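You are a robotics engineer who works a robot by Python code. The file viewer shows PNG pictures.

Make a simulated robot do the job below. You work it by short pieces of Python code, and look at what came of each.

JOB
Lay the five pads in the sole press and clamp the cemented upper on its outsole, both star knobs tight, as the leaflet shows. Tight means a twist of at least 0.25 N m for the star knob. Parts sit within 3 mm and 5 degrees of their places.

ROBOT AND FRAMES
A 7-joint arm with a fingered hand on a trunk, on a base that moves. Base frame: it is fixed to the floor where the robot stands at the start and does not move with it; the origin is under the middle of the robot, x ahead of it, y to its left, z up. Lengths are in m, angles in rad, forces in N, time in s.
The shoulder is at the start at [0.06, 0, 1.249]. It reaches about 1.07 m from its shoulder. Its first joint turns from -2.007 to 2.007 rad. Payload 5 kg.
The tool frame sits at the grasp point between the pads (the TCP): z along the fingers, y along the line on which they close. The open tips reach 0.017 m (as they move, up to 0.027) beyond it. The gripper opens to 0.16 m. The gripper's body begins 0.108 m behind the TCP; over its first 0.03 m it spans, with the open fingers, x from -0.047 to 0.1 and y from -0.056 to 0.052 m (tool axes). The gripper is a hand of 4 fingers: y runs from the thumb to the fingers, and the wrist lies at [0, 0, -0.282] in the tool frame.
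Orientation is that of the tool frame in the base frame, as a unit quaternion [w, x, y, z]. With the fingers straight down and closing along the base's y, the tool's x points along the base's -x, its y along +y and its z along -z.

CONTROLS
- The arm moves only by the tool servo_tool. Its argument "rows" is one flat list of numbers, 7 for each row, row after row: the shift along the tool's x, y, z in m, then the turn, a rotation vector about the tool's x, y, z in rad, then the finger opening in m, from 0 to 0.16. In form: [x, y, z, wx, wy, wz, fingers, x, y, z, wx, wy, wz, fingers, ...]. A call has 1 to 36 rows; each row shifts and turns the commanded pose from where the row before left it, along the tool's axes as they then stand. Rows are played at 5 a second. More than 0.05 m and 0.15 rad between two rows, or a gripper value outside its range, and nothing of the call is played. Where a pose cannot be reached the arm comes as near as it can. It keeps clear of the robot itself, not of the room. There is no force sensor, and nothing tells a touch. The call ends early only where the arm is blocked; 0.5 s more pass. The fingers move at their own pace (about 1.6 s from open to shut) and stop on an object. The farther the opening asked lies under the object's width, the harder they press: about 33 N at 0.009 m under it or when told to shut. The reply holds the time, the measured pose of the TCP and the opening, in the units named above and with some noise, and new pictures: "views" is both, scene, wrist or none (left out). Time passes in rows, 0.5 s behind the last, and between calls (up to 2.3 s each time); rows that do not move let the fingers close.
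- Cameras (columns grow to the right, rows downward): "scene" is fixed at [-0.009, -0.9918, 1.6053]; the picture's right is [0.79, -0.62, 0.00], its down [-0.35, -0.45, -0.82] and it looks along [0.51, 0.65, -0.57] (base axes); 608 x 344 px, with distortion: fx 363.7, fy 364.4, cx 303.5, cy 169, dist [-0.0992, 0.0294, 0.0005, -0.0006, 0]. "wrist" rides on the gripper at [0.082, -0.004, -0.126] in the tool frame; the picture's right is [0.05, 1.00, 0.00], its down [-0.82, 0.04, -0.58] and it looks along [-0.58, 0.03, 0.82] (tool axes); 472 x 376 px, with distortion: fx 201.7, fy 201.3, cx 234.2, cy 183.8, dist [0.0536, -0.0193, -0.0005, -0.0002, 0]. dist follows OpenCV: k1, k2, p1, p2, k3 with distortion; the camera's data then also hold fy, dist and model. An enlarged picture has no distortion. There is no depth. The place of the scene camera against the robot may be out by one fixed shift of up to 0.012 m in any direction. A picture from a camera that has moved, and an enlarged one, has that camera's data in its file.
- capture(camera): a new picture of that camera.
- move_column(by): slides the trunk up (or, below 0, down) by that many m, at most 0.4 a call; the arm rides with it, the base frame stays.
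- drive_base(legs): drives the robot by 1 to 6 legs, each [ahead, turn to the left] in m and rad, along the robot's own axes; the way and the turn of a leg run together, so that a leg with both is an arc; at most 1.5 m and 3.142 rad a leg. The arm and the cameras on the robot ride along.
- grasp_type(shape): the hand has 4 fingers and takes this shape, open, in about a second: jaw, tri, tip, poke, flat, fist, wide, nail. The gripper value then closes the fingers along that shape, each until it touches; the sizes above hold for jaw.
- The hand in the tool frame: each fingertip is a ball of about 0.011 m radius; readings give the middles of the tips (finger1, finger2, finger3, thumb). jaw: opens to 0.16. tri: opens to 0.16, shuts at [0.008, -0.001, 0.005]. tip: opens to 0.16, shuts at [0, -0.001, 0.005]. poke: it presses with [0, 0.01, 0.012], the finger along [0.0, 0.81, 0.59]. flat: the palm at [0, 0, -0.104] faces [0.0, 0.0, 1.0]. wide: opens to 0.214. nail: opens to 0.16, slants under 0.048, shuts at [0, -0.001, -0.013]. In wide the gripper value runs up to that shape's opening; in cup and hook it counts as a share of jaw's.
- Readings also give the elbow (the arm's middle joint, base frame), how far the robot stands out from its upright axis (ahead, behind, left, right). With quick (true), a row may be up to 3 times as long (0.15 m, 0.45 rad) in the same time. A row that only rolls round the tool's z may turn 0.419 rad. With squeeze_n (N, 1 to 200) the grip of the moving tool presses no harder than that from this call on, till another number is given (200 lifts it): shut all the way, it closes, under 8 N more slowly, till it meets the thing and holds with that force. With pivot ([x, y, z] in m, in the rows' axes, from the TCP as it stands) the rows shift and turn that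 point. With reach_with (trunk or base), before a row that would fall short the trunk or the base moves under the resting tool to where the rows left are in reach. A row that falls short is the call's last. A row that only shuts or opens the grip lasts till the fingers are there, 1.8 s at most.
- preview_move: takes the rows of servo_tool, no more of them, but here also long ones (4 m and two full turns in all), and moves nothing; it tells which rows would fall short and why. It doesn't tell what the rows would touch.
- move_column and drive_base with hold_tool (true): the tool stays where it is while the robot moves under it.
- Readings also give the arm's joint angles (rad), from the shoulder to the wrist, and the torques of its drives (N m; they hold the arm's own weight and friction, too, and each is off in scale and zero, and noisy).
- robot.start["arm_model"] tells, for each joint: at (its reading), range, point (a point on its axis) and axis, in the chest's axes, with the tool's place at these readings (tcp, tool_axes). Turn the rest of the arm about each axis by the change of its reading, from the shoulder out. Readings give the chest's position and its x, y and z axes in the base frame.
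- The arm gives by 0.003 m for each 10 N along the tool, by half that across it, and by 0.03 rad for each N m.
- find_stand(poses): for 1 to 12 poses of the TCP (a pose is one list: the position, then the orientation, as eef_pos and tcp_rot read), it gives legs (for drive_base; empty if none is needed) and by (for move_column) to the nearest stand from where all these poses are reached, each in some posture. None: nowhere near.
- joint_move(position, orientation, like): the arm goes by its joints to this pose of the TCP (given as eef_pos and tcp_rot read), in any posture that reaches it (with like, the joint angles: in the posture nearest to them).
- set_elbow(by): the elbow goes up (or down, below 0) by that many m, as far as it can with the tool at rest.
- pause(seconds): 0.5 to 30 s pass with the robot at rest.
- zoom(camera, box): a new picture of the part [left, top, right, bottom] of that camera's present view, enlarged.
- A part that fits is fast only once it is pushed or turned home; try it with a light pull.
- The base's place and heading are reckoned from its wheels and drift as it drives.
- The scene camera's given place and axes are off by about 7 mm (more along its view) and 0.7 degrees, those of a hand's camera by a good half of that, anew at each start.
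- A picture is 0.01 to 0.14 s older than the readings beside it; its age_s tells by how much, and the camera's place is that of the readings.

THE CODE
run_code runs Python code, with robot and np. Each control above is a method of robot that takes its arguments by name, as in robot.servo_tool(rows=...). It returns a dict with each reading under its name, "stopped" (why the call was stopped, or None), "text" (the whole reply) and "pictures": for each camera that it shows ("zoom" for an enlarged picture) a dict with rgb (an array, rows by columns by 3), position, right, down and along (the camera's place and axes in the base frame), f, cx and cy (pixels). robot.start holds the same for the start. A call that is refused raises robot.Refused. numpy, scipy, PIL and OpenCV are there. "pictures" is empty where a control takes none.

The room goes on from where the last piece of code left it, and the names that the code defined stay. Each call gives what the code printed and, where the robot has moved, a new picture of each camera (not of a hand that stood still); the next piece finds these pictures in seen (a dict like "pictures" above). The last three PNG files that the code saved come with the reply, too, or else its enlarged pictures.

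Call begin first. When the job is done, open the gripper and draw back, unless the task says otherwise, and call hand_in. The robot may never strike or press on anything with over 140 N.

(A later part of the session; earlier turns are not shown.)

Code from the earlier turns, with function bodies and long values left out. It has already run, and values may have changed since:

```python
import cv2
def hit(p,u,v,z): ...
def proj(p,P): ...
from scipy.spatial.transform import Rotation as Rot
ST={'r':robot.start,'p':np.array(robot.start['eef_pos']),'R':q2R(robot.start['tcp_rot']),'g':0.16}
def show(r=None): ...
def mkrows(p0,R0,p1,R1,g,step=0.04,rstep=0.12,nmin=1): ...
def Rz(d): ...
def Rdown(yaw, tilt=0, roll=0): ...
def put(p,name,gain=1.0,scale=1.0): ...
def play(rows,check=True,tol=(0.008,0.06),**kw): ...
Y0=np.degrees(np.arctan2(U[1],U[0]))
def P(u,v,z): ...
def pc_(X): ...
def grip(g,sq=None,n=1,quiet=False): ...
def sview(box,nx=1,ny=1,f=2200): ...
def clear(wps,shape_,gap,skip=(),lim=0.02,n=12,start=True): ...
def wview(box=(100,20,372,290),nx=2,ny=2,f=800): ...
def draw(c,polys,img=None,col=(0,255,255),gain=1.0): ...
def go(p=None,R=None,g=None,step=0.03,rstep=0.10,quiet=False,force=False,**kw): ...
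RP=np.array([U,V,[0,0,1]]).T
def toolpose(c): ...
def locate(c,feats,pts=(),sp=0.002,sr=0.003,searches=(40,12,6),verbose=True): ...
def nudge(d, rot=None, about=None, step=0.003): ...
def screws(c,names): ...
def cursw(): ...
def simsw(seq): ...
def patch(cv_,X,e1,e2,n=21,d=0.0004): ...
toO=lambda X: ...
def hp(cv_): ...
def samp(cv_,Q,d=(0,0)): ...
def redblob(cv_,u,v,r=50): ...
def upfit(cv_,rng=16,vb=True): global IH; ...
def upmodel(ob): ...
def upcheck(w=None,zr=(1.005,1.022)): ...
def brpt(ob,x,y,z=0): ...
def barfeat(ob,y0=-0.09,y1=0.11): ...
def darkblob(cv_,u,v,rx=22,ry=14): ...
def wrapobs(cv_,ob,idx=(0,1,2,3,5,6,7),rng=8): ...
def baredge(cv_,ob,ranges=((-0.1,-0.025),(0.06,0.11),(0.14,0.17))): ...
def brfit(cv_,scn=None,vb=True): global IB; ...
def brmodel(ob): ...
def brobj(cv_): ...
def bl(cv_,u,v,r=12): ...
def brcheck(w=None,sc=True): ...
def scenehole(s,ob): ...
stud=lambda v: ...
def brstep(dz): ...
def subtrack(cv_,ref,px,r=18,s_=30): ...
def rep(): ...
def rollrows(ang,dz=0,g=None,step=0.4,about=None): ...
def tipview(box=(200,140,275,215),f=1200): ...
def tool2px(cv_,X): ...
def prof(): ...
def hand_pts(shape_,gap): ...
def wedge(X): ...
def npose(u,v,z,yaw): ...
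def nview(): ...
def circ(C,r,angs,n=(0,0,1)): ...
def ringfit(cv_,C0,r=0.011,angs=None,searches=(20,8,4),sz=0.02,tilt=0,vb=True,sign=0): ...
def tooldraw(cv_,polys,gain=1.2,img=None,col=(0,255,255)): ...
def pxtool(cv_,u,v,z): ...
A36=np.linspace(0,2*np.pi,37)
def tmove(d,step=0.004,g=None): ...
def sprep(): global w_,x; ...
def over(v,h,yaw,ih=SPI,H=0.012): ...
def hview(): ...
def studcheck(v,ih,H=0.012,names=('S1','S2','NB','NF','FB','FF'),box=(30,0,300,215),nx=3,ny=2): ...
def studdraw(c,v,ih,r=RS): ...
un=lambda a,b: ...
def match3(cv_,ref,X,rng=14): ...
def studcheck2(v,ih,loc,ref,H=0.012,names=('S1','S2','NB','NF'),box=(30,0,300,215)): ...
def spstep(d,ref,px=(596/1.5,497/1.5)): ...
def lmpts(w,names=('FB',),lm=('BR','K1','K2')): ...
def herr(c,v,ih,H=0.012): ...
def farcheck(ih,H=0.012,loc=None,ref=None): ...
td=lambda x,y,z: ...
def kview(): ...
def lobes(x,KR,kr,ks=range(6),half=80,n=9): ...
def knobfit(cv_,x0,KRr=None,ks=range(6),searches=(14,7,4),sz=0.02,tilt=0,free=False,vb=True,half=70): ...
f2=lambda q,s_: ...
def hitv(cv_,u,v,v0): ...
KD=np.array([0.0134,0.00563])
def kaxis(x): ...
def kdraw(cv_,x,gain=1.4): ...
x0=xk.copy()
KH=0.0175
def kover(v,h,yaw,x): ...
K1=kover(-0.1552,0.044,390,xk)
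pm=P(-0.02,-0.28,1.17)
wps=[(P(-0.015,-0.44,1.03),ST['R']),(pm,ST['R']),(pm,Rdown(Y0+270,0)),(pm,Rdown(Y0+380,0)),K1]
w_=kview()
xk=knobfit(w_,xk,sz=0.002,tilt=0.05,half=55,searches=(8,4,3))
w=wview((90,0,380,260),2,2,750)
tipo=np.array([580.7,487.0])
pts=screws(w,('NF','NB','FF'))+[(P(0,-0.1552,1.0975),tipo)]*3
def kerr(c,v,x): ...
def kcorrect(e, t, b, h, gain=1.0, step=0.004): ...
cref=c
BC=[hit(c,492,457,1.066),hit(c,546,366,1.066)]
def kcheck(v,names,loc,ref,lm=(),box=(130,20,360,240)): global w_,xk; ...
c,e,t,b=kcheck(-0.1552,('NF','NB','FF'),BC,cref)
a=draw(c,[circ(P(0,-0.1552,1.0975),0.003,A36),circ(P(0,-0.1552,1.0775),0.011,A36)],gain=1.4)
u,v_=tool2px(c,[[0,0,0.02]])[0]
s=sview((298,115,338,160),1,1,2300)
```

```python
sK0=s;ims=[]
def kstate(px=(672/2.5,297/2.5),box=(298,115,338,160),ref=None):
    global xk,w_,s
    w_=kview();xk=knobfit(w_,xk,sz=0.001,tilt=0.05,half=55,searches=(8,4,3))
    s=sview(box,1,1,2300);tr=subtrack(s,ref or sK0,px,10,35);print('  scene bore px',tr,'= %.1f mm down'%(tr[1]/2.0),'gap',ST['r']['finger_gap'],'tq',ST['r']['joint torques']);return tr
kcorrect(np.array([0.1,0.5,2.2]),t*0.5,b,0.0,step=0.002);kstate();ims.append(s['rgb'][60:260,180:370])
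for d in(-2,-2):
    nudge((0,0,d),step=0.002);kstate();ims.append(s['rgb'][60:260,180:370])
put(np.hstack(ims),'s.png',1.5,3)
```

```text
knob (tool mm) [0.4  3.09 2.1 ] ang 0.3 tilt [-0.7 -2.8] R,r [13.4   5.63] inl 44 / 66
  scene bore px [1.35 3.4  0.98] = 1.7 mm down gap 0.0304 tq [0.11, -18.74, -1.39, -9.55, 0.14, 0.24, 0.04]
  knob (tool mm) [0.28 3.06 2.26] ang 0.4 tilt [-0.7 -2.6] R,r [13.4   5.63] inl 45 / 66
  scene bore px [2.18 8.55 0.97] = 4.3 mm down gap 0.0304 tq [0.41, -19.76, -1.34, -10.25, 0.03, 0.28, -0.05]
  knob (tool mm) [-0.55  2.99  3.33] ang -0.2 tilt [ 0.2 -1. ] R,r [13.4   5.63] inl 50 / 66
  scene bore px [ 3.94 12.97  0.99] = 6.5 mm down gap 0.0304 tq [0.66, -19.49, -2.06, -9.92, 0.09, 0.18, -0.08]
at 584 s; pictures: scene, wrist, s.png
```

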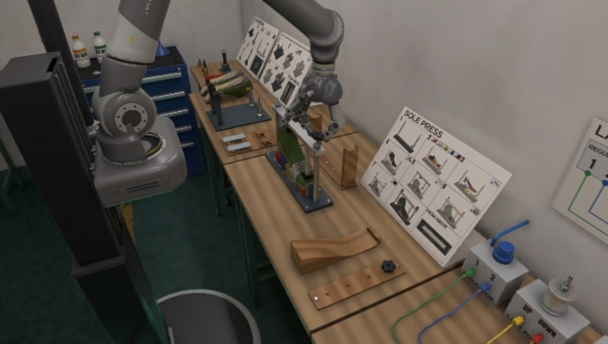

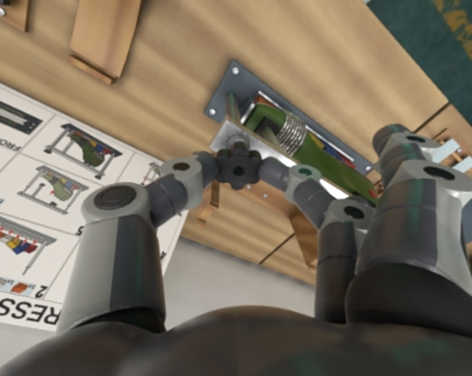

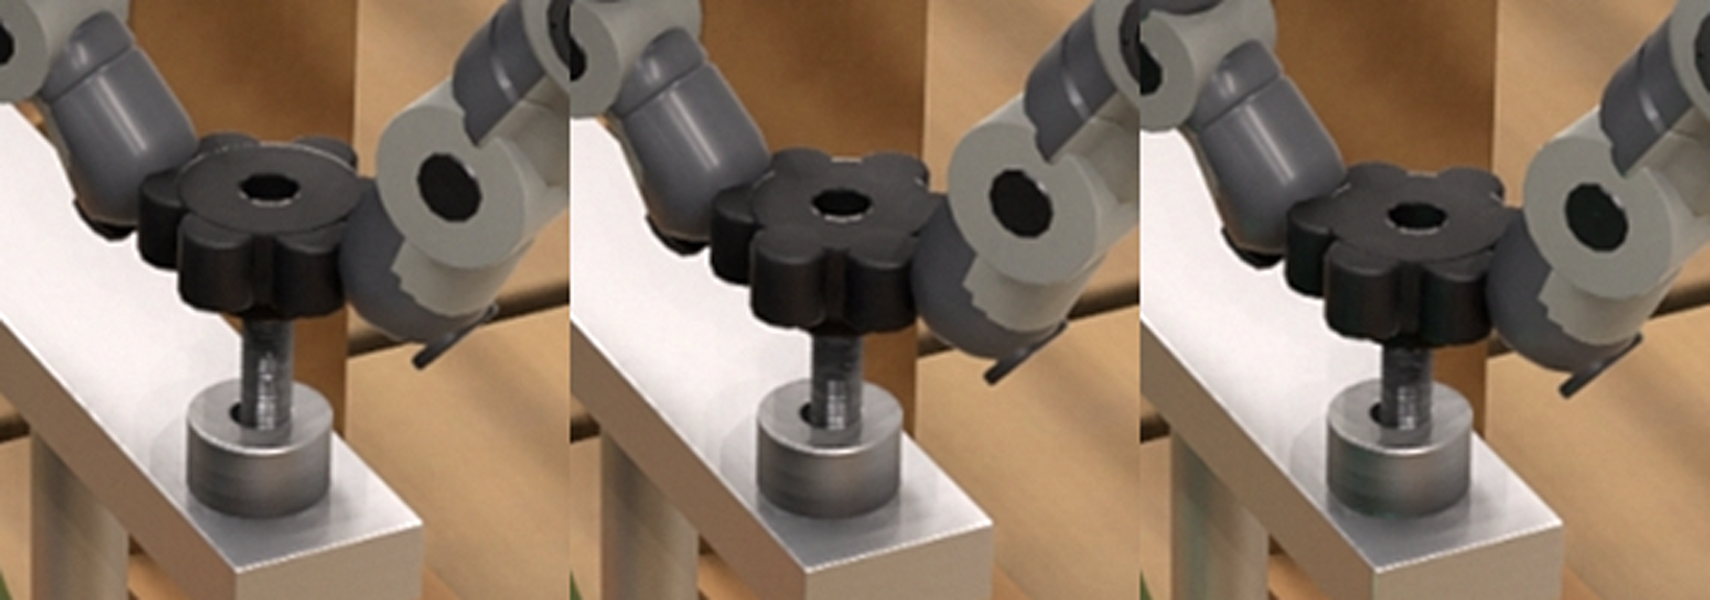

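```python
ims=[];last=13.0
for d in[(-0.7,0.35,-1.5),(0,0,-1.5),(0,0,-1.5)]:
    nudge(d,step=0.002);tr=kstate();ims.append(s['rgb'][60:260,180:370])
    if tr[1]-last<1.2: break
    last=tr[1]
put(np.hstack(ims),'s.png',1.5,3);put(kdraw(w_,xk,2.0),'z.png',1,1.3)
```

```text
knob (tool mm) [0.32 3.11 2.26] ang 0.3 tilt [-0.9 -2.8] R,r [13.4   5.63] inl 44 / 66
  scene bore px [ 1.72 14.7   0.98] = 7.3 mm down gap 0.0304 tq [0.64, -19.28, -1.23, -9.33, 0.1, 0.19, 0.05]
  knob (tool mm) [0.29 3.11 2.28] ang 0.4 tilt [-0.8 -2.9] R,r [13.4   5.63] inl 44 / 66
  scene bore px [ 1.82 17.    1.  ] = 8.5 mm down gap 0.0304 tq [0.19, -18.77, -1.47, -10.03, 0.14, 0.16, -0.01]
  knob (tool mm) [0.3  3.1  2.28] ang 0.4 tilt [-0.8 -2.9] R,r [13.4   5.63] inl 45 / 66
  scene bore px [ 2.25 20.54  0.97] = 10.3 mm down gap 0.0304 tq [0.3, -18.22, -1.92, -10.54, 0.19, 0.15, -0.02]
at 585 s; pictures: scene, wrist, s.png, z.png
```

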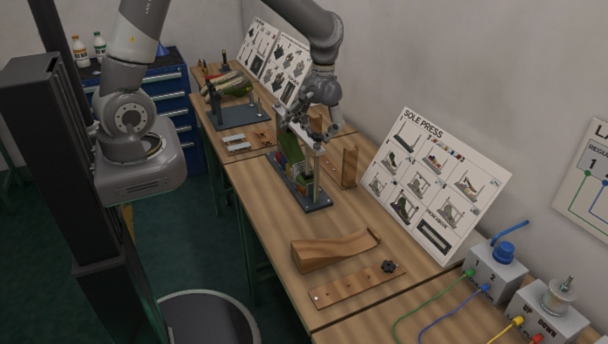

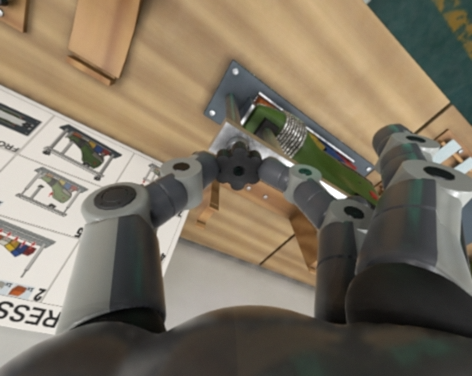

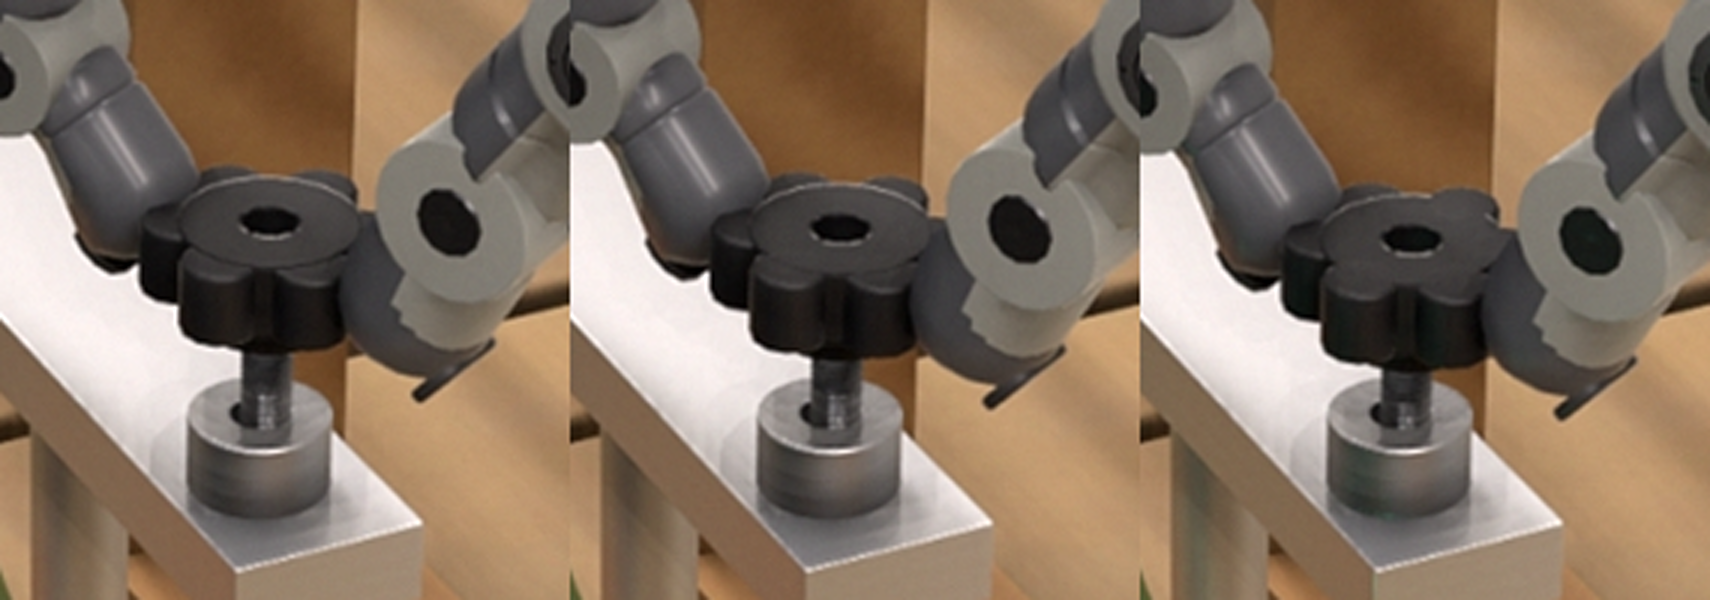

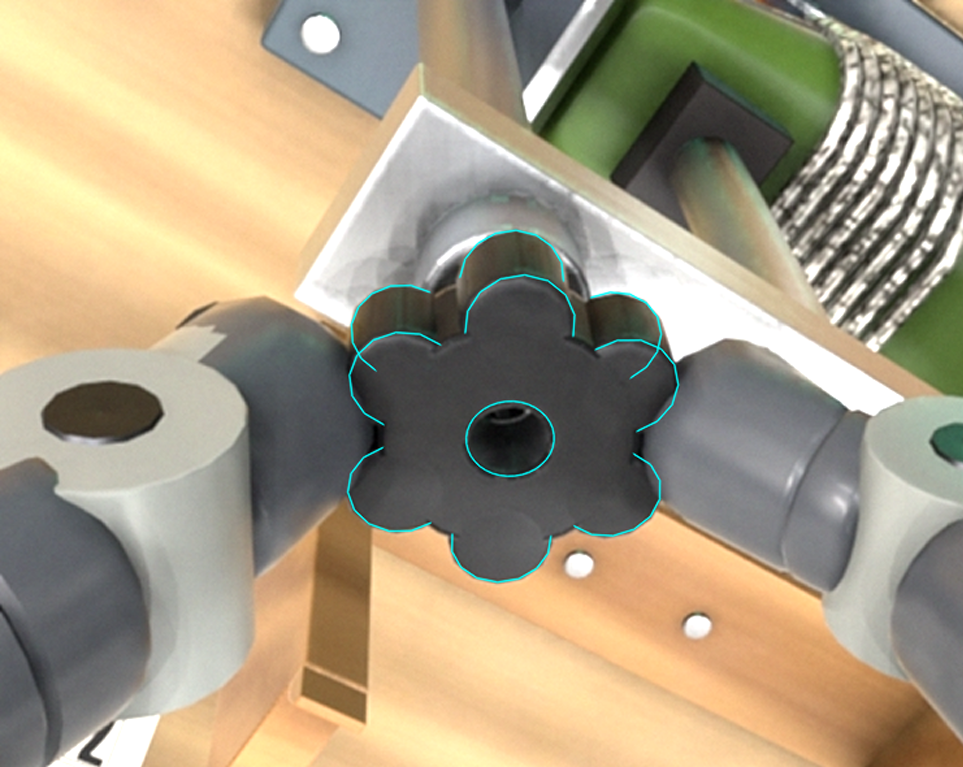

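```python
ims=[];last=20.5
sK1=s
def kpx(): 
    return kstate(px=(672/2.5+2.25,297/2.5+20.5),ref=sK1)
last=0
for i in range(4):
    nudge((0,0,-1.5),step=0.002);tr=kpx();ims.append(s['rgb'][80:260,190:350])
    if tr[1]-last<1.3: break
    last=tr[1]
put(np.hstack(ims),'s.png',1.5,2.8);put(kdraw(w_,xk,2.0),'z.png',1,1.3)
```

```text
knob (tool mm) [0.32 3.11 2.26] ang 0.4 tilt [-0.9 -2.9] R,r [13.4   5.63] inl 45 / 66
  scene bore px [0.51 3.65 0.98] = 1.8 mm down gap 0.0304 tq [0.05, -19.09, -1.18, -9.76, 0.08, 0.14, -0.01]
  knob (tool mm) [0.23 3.12 2.44] ang 0.4 tilt [-1. -3.] R,r [13.4   5.63] inl 45 / 66
  scene bore px [0.5  5.83 0.99] = 2.9 mm down gap 0.0304 tq [0.31, -19.23, -2.1, -9.36, 0.1, 0.18, 0.01]
  knob (tool mm) [0.32 3.11 2.26] ang 0.3 tilt [-0.8 -2.9] R,r [13.4   5.63] inl 46 / 66
  scene bore px [ 0.57 10.23  0.99] = 5.1 mm down gap 0.0304 tq [0.67, -19.91, -1.75, -9.43, 0.04, 0.23, 0.0]
  knob (tool mm) [0.39 3.34 2.12] ang 0.3 tilt [ 0.  -2.9] R,r [13.4   5.63] inl 47 / 66
  scene bore px [ 0.91 11.62  0.98] = 5.8 mm down gap 0.0304 tq [0.78, -19.19, -1.81, -10.04, 0.16, -0.22, 0.0]
at 587 s; pictures: scene, wrist, s.png, z.png
```

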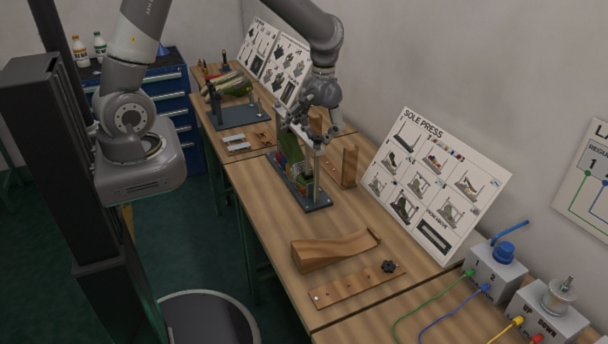

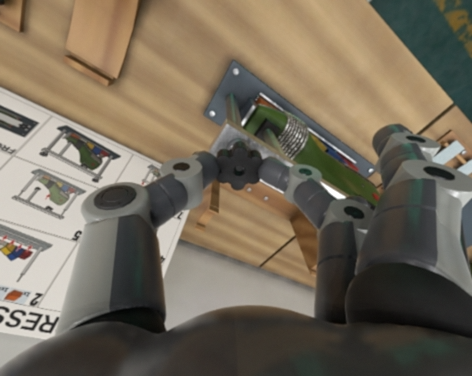

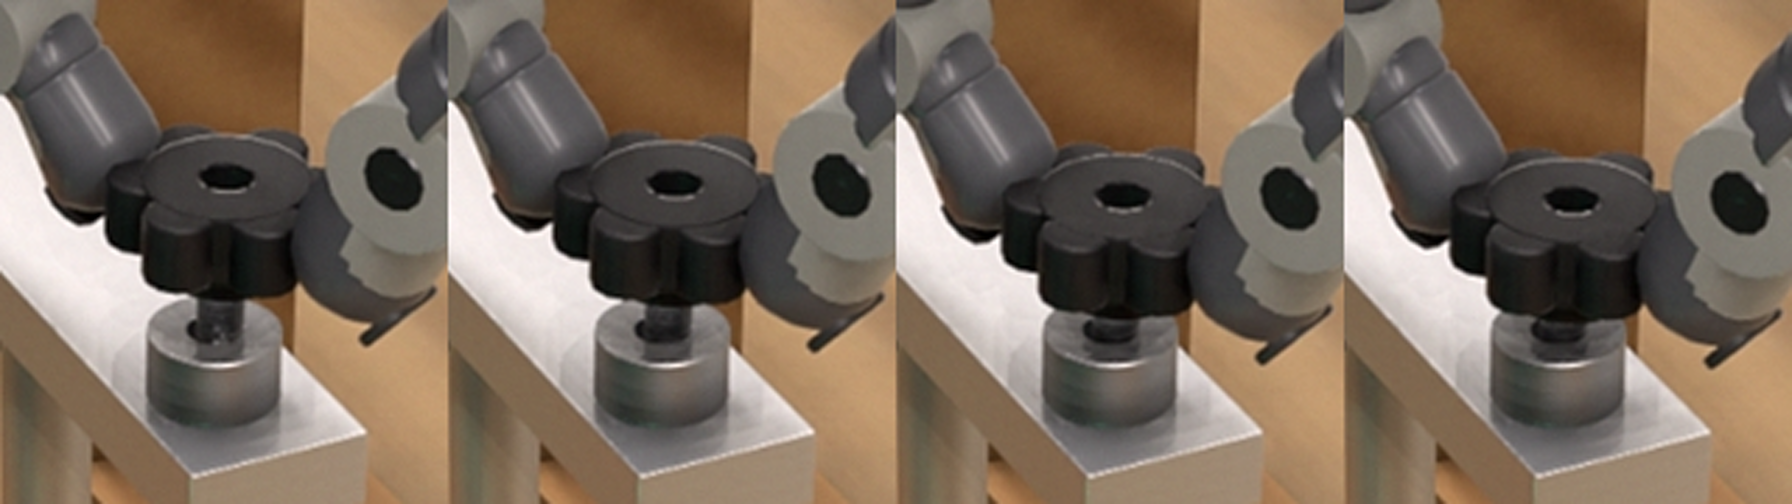

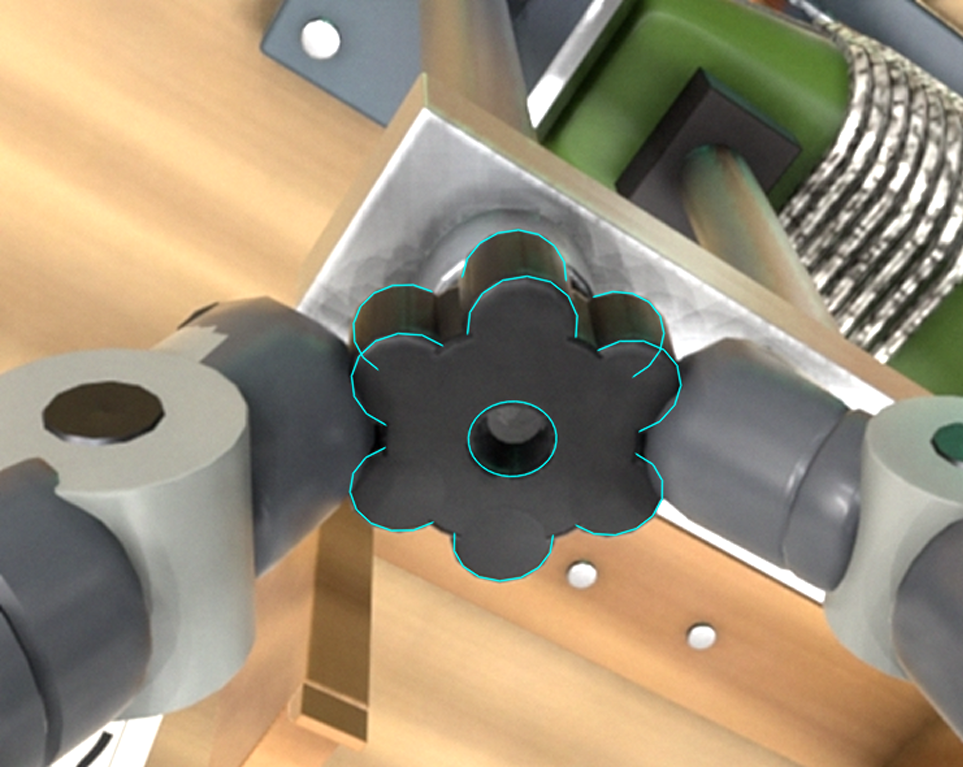

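```python
ims=[];last=11.6
for i in range(3):
    nudge((0,0,-1.3),step=0.002);tr=kpx();ims.append(s['rgb'][80:260,190:350])
    if tr[1]-last<1.2: break
    last=tr[1]
put(np.hstack(ims),'s.png',1.5,2.8);put(kdraw(w_,xk,2.0),'z.png',1,1.3);show()
```

```text
knob (tool mm) [0.52 3.36 1.95] ang 0.3 tilt [ 0.2 -3.1] R,r [13.4   5.63] inl 47 / 66
  scene bore px [ 0.12 13.97  0.94] = 7.0 mm down gap 0.0304 tq [0.78, -19.34, -1.74, -10.05, 0.07, -0.02, 0.03]
  knob (tool mm) [0.55 3.5  2.06] ang 0.3 tilt [-1.  -3.2] R,r [13.4   5.63] inl 45 / 66
  scene bore px [-1.64 13.63  0.61] = 6.8 mm down gap 0.0304 tq [-0.35, -19.71, -2.51, -9.97, 0.06, -0.15, -0.01]
t 588.3 pos [ 0.5646 -0.3156  1.1012] err mm [ 3.4 -1.   1.6] rot err deg [ 0.02 -0.29  0.1 ] gap 0.0304 stopped None
   q [-0.222, 0.367, -0.398, 1.958, -0.072, 1.038, -2.67] tq [-0.35, -19.71, -2.51, -9.97, 0.06, -0.15, -0.01] elbow [0.2868, -0.1775, 1.6138] chest z 1.2644
at 588 s; pictures: scene, wrist, s.png, z.png
```

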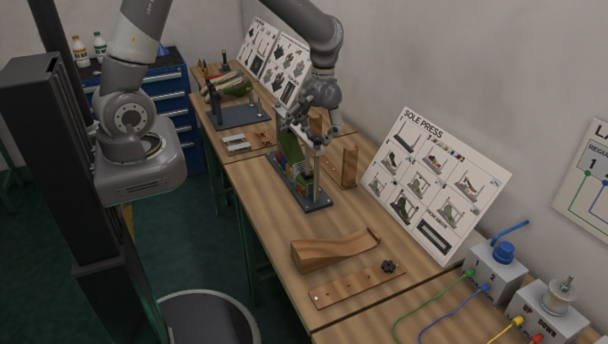

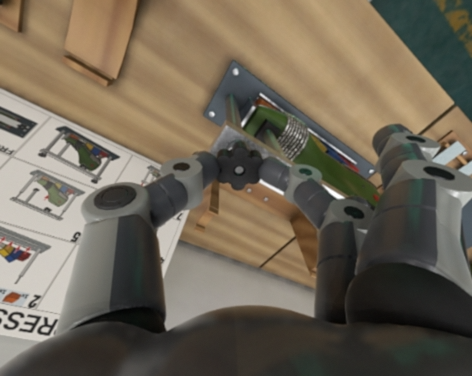

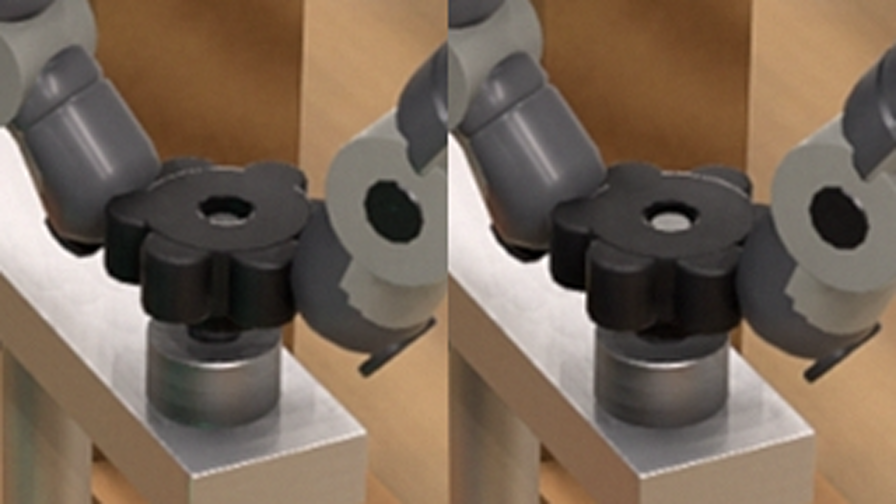

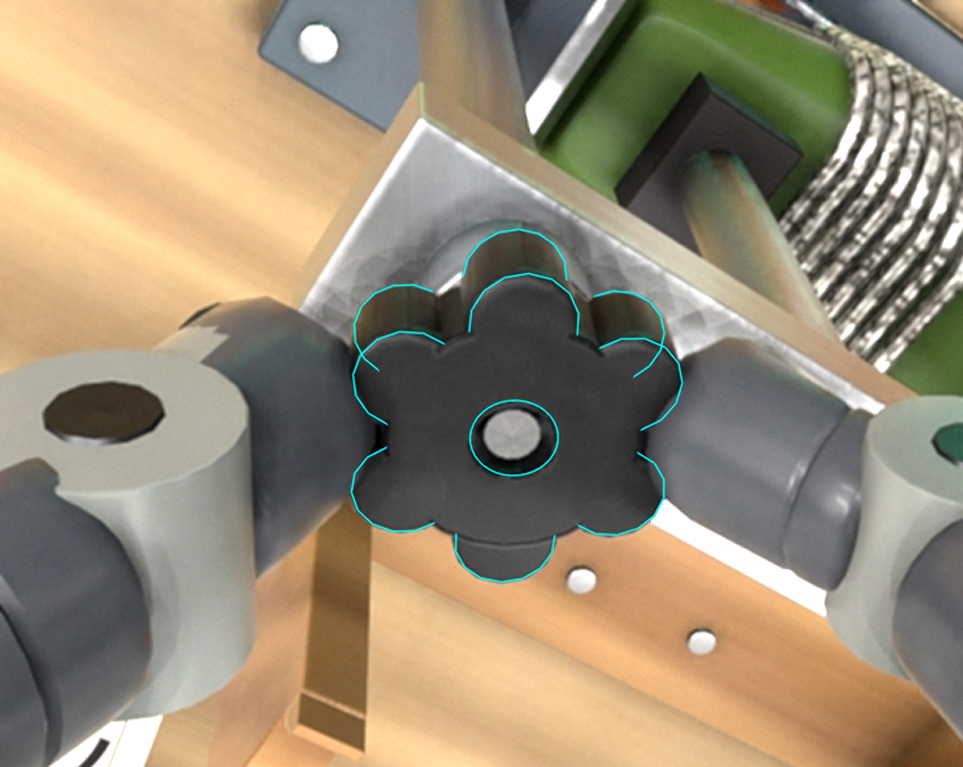

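```python
sK2=s;ims=[];last=0
lob=(190+(592-448+12)/2.8,80+(255)/2.8);thb=(190+(840-448)/2.8,80+217/2.8)
def kpx():
    tr=kstate(px=lob,ref=sK2);print('  thumb',subtrack(s,sK2,thb,10,20),'cmd z %.1f'%(ST['p'][2]*1000));return tr
for i in range(4):
    nudge((0,0,-1.3),step=0.002);tr=kpx();ims.append(s['rgb'][80:260,190:350])
    if tr[1]-last<1.0: break
    last=tr[1]
put(np.hstack(ims),'s.png',1.8,2.8);put(kdraw(w_,xk,2.0),'z.png',1,1.3);show()
```

```text
knob (tool mm) [0.45 3.49 1.66] ang 0.4 tilt [-0.9 -3.1] R,r [13.4   5.63] inl 48 / 66
  scene bore px [ 0.05 -0.09  1.  ] = -0.0 mm down gap 0.0311 tq [-0.11, -18.95, -1.46, -9.54, 0.07, 0.06, 0.03]
  thumb [-0.12  0.84  1.  ] cmd z 1098.3
t 588.8 pos [ 0.5645 -0.3156  1.1007] err mm [ 3.3 -1.   2.4] rot err deg [-0.21 -0.32 -0.01] gap 0.0311 stopped None
   q [-0.222, 0.367, -0.398, 1.96, -0.07, 1.035, -2.669] tq [-0.11, -18.95, -1.46, -9.54, 0.07, 0.06, 0.03] elbow [0.2868, -0.1775, 1.6138] chest z 1.2644
at 589 s; pictures: scene, wrist, s.png, z.png
```

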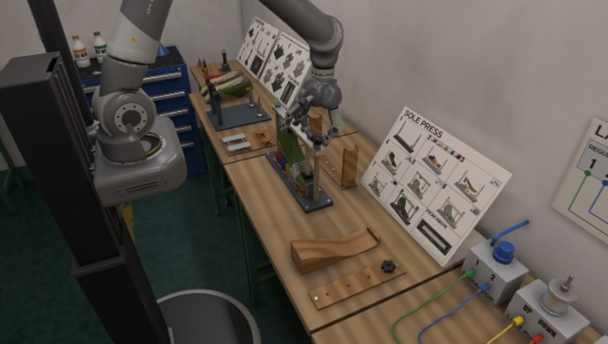

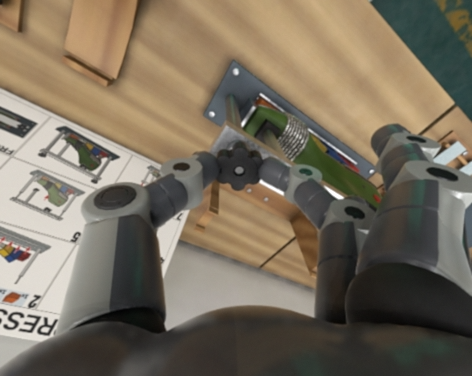

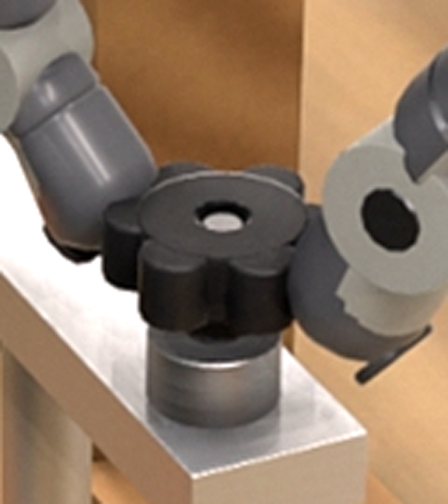

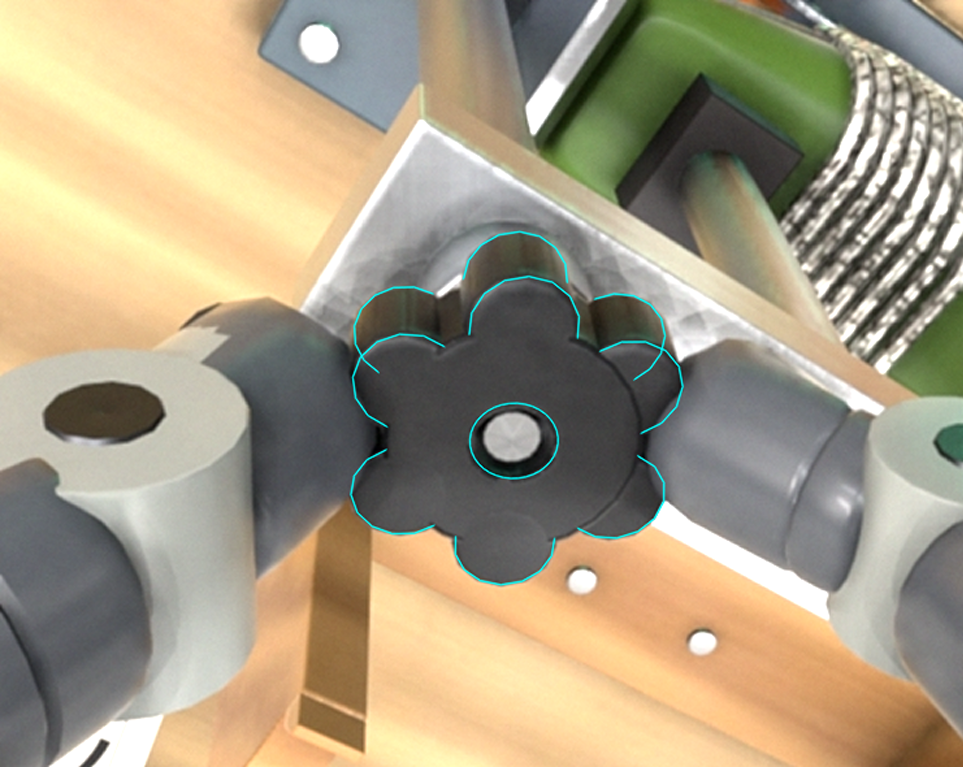

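```python
def turn(deg,piv,dz=0.0,g=None,rstep=0.14,**kw):
    # clockwise seen from above for deg>0, about the upright through the tool point piv
    n=int(np.ceil(abs(np.radians(deg))/rstep));C=ST['p']+ST['R']@piv;rows=[];p,R=ST['p'],ST['R'];g=ST['g'] if g is None else g
    for i in range(1,n+1):
        Q=Rz(-deg*i/n);p1=C+Q@(ST['p']-C)+[0,0,dz*i/n];R1=Q@ST['R'];rows+=mkrows(p,R,p1,R1,g,0.04,0.5);p,R=p1,R1
    return play(rows,**kw)
def yawnow(): x_=-(ST['R'][:,0]);return (np.degrees(np.arctan2(x_[1],x_[0]))-Y0)%360
def tq7(n=4):
    t=[ST['r']['joint torques'][6]]
    for i in range(n-1): r=robot.capture(camera='wrist');t.append(r['joint torques'][6] if 'joint torques' in r else t[0])
    return np.round(t,2)
ims=[];print(yawnow())
piv=xk[:3]+kaxis(xk)*0.006
for i in range(3):
    turn(60,piv,dz=-0.0002)
    w_=kview();xk=knobfit(w_,xk,sz=0.001,tilt=0.05,half=55,searches=(10,4,3));s=sview((298,115,338,160),1,1,2300)
    print(round(yawnow()),ST['r']['finger_gap'],ST['r']['joint torques'],tq7());ims.append(np.vstack([w_['rgb'][190:470,250:530],cv2.resize(s['rgb'][90:250,190:350],(280,280))]))
    if abs(ST['r']['joint torques'][6])>0.3: break
put(np.hstack(ims),'z.png',1.8,1.8)
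```

```text
30.00016114520279
  knob (tool mm) [0.16 3.89 1.4 ] ang 0.1 tilt [ 0.2 -3. ] R,r [13.4   5.63] inl 50 / 66
330 0.0303 [0.98, -17.07, -3.88, -9.28, -0.35, -0.19, 0.07] [0.07 0.07 0.07 0.07]
  knob (tool mm) [-0.31  3.67  2.18] ang 0.2 tilt [-1.6 -3.9] R,r [13.4   5.63] inl 47 / 66
270 0.0309 [-0.36, -15.26, -3.7, -9.06, 0.06, 0.16, 0.03] [0.03 0.03 0.03 0.03]
  knob (tool mm) [-0.17  3.52  2.06] ang -0.7 tilt [-0.5 -1.7] R,r [13.4   5.63] inl 48 / 66
210 0.0292 [0.34, -15.01, -7.14, -7.47, -0.28, -0.26, 0.05] [0.05 0.05 0.05 0.05]
at 595 s; pictures: scene, wrist, z.png
```

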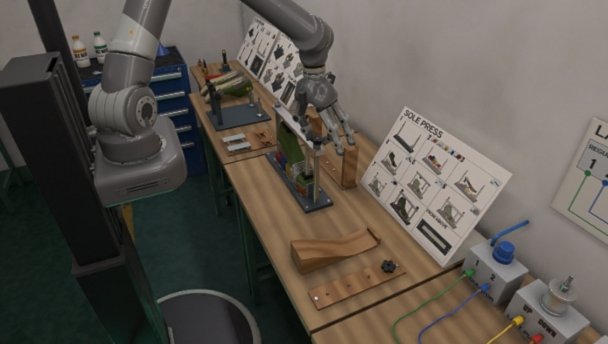

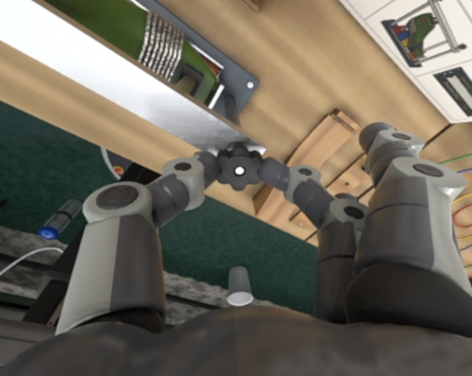

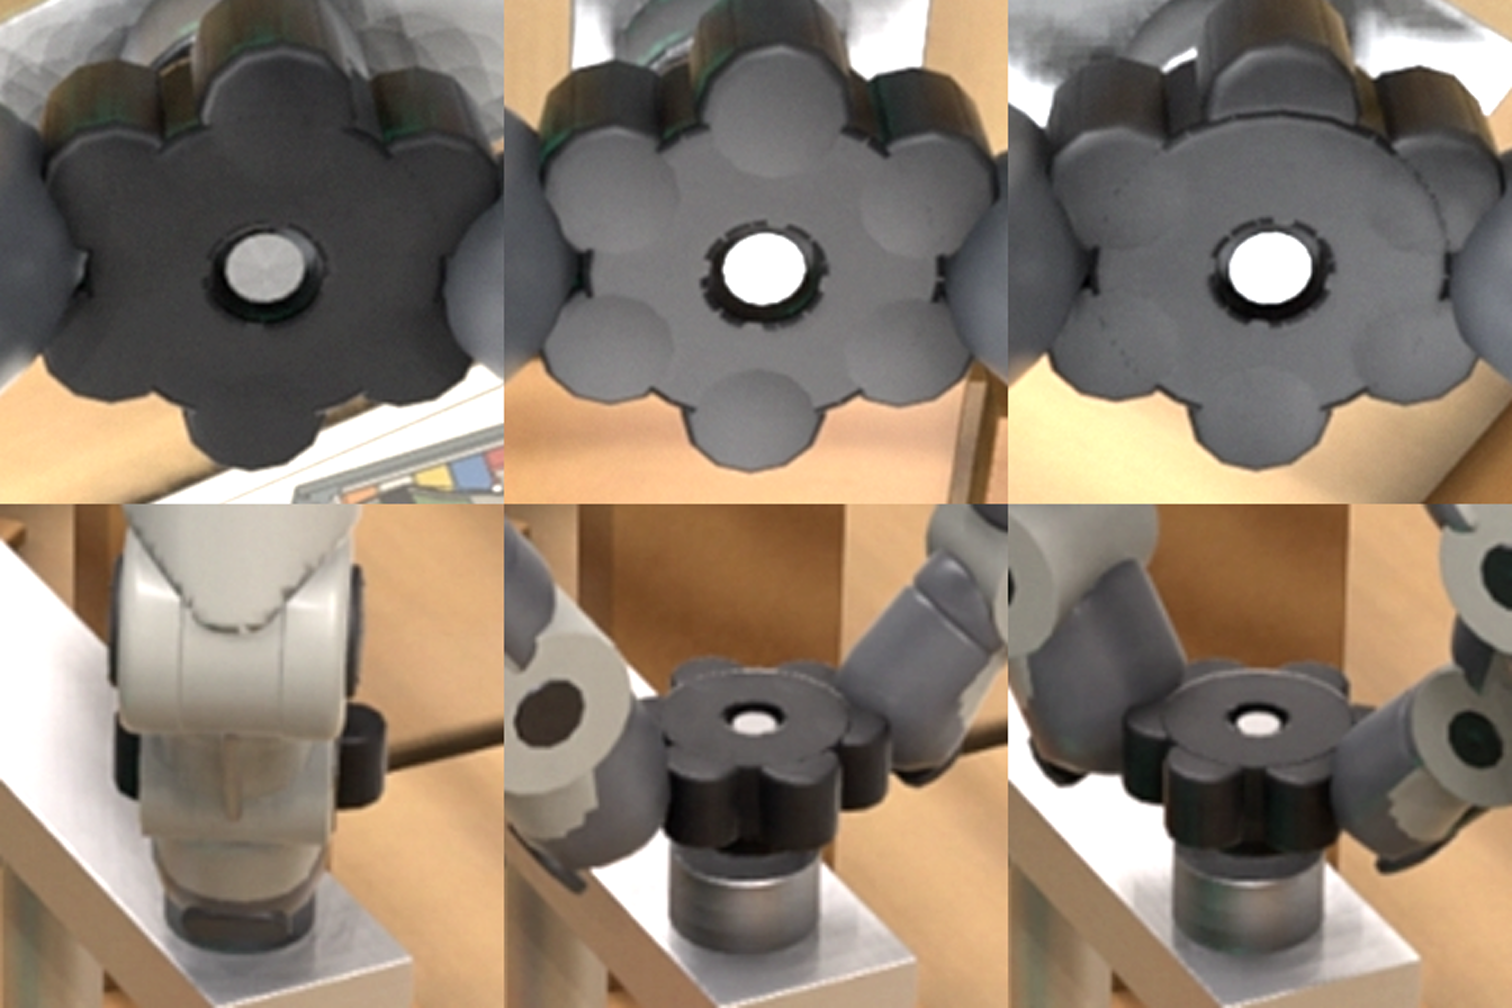

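```python
def kheight(s,ref,px=(268.5,187.0)): return subtrack(s,ref,px,14,10)
print(kheight(s,sK2))
ims=[]
simsw([(ST['p'],Rz(-a)@ST['R']) for a in(60,120,150,180)])
for i in range(2):
    turn(60,piv,dz=-0.0002)
    w_=kview();xk=knobfit(w_,xk,sz=0.001,tilt=0.05,half=55,searches=(10,4,3));s=sview((298,115,338,160),1,1,2300)
    print(round(yawnow()),ST['r']['finger_gap'],ST['r']['joint torques'],kheight(s,sK2));ims.append(np.vstack([w_['rgb'][190:470,250:530],cv2.resize(s['rgb'][90:250,190:350],(280,280))]))
    if abs(ST['r']['joint torques'][6])>0.3: break
ims.append(np.vstack([0*w_['rgb'][190:470,250:530],cv2.resize(sK2['rgb'][90:250,190:350],(280,280))]))
put(np.hstack(ims),'z.png',1.8,1.8);show()
```

```text
[-0.36  0.78  0.95]
   [  -5. -152. 1098.] [-0.97  0.85 -1.4   2.01  0.53  1.34  0.88] sw 50 margin [0.52 4.  ] q6 1.09
   [  -5. -152. 1098.] [-0.96  1.11 -1.56  1.98  0.6   1.67  1.66] sw 67 margin [0.56 4.  ] q6 1.37
   [  -5. -152. 1098.] [-0.95  1.23 -1.64  1.98  0.61  1.84  2.05] sw 75 margin [0.59 4.  ] q6 1.71
   [  -5. -152. 1098.] [-0.93  1.34 -1.71  1.98  0.62  2.01  2.43] sw 83 margin [0.57 7.  ] q6 1.88
  knob (tool mm) [-0.84  3.73  3.39] ang 1.1 tilt [-1.1 -5.5] R,r [13.4   5.63] inl 40 / 66
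150 0.0296 [-0.4, -17.67, -10.72, -7.19, -0.15, 0.06, 0.03] [ 4.67 -3.97  0.26]
  knob (tool mm) [-0.43  3.82  3.23] ang 0.6 tilt [-2.  -3.1] R,r [13.4   5.63] inl 42 / 66
90 0.029 [-0.09, -19.32, -13.06, -6.3, 0.16, 0.19, -0.06] [0.32 1.72 0.95]
t 598.9 pos [ 0.5666 -0.3127  1.1001] err mm [ 3.4 -1.   2.8] rot err deg [-0.25 -0.31  0.11] gap 0.029 stopped None
   q [-0.948, 1.112, -1.557, 1.957, 0.6, 1.674, 1.667] tq [-0.09, -19.32, -13.06, -6.3, 0.16, 0.19, -0.06] elbow [0.4, 0.0402, 1.4359] chest z 1.2642
at 599 s; pictures: scene, wrist, z.png
```

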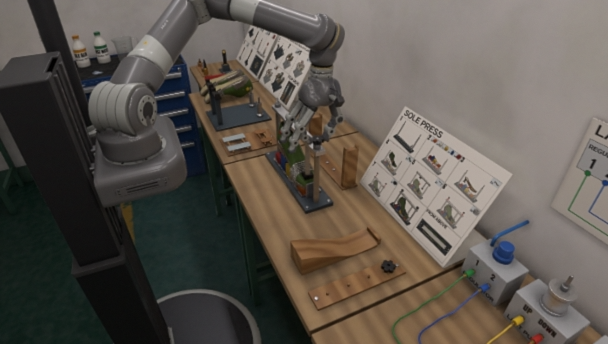

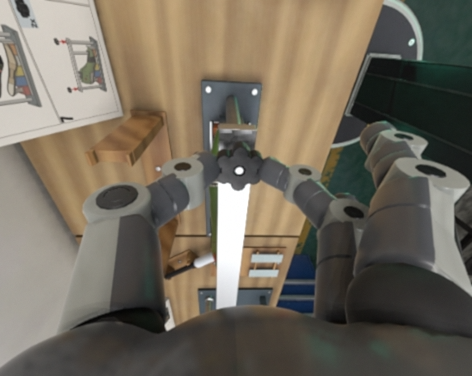

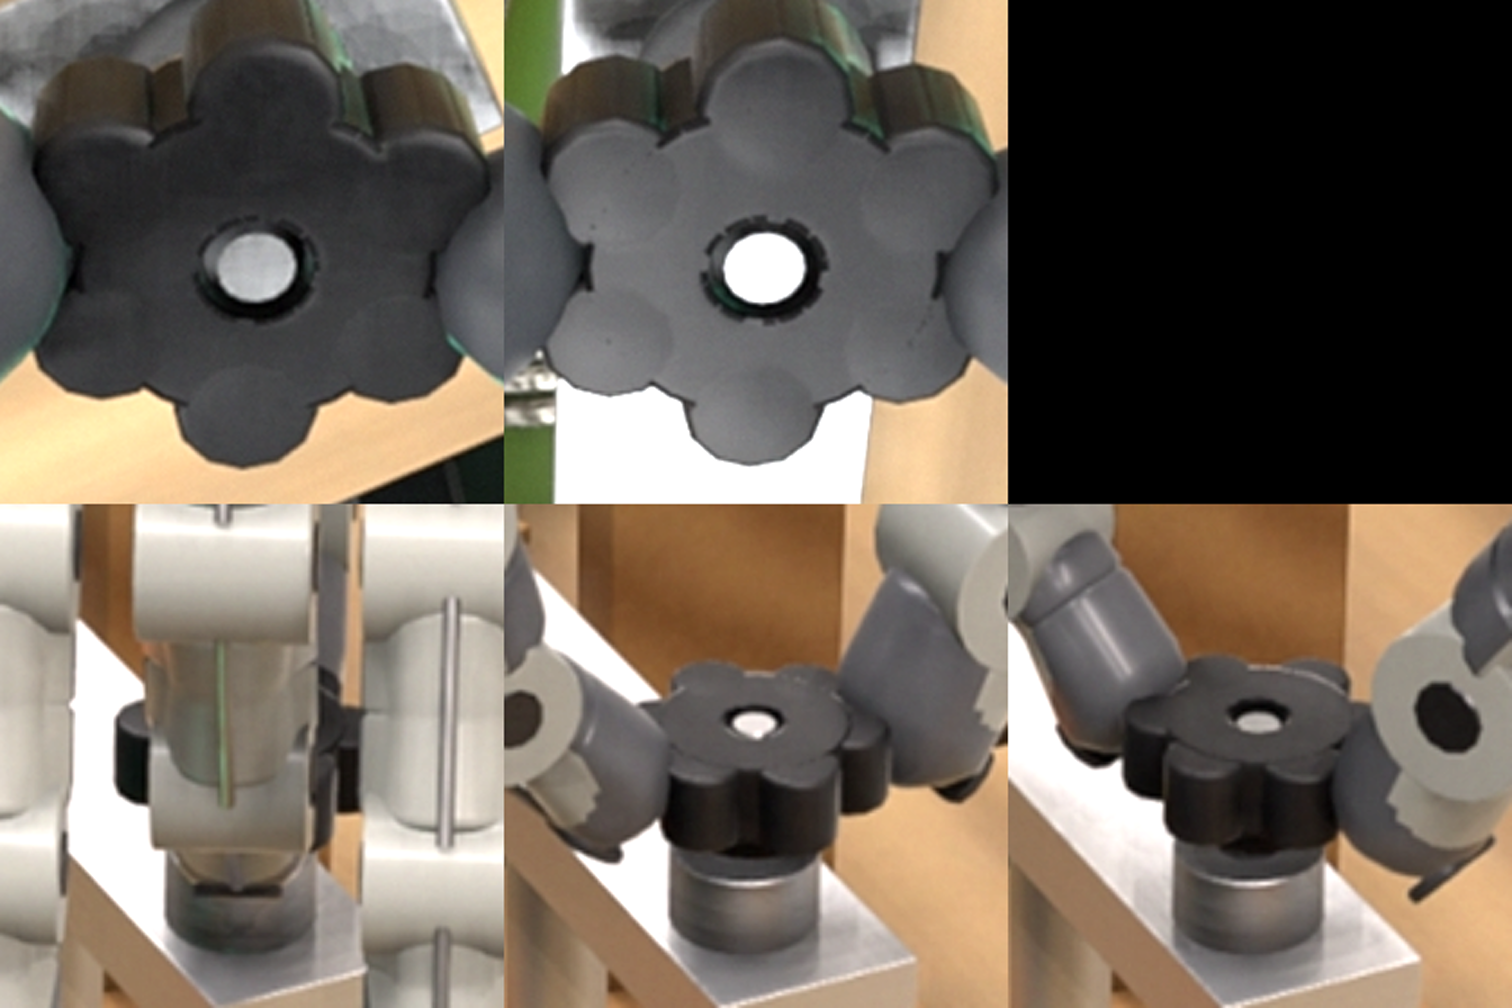

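```python
grip(0.054,sq=10,n=2)
w_=kview();xk=knobfit(w_,xk,sz=0.002,tilt=0.05,half=70,searches=(14,6,3))
KT=np.array([0,-0.0005,-0.0005])
C=ST['p']+ST['R']@xk[:3];R1=Rdown(Y0+90,0)
go(C-R1@KT,R1,step=0.003,rstep=0.02,quiet=True)
w_=kview();xk=knobfit(w_,np.r_[KT,0,0,0],sz=0.002,tilt=0.05,half=70,searches=(14,6,3))
def centre(gain=0.8):
    d=(xk[:3]-KT)*1000*gain
    if np.abs(d).max()>0.6: tmove(d)
centre()
turn(-300,KT)
w_=kview();xk=knobfit(w_,np.r_[KT,0,0,0],sz=0.002,tilt=0.05,half=70,searches=(14,6,3));show();print(yawnow(),cursw())
s=sview((298,115,338,160),1,1,2300);print(kheight(s,sK2));put(kdraw(w_,xk,1.6),'z.png',1,1.3);put(s,'s.png',1.5,2.5)
```

```text
gap 0.0534 tips [[0.0298, 0.124, -0.0143], [0.0003, 0.0377, 0.0067], [-0.03, 0.1239, -0.0137], [-0.0001, -0.0402, 0.0033]]
  knob (tool mm) [0.86 3.67 1.32] ang -0.0 tilt [-0.6 -2.6] R,r [13.4   5.63] inl 49 / 66
  knob (tool mm) [-0.72  0.05  1.26] ang 0.4 tilt [-0.7 -1.1] R,r [13.4   5.63] inl 46 / 66
  knob (tool mm) [ 0.06 -0.64 -2.42] ang -0.5 tilt [1.1 0.2] R,r [13.4   5.63] inl 51 / 66
t 610.7 pos [ 0.5629 -0.3125  1.096 ] err mm [ 4.  -1.9  1.8] rot err deg [ 0.02 -0.11 -0.03] gap 0.0534 stopped None
   q [-0.229, 0.342, -0.379, 2.004, -0.084, 0.962, -2.606] tq [0.01, -18.97, -0.93, -9.48, 0.0, 0.15, -0.05] elbow [0.2785, -0.1733, 1.6144] chest z 1.2625
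30.000000000000913 7.346429021518001
[0.14 1.59 0.96]
at 611 s; pictures: scene, wrist, z.png, s.png
```

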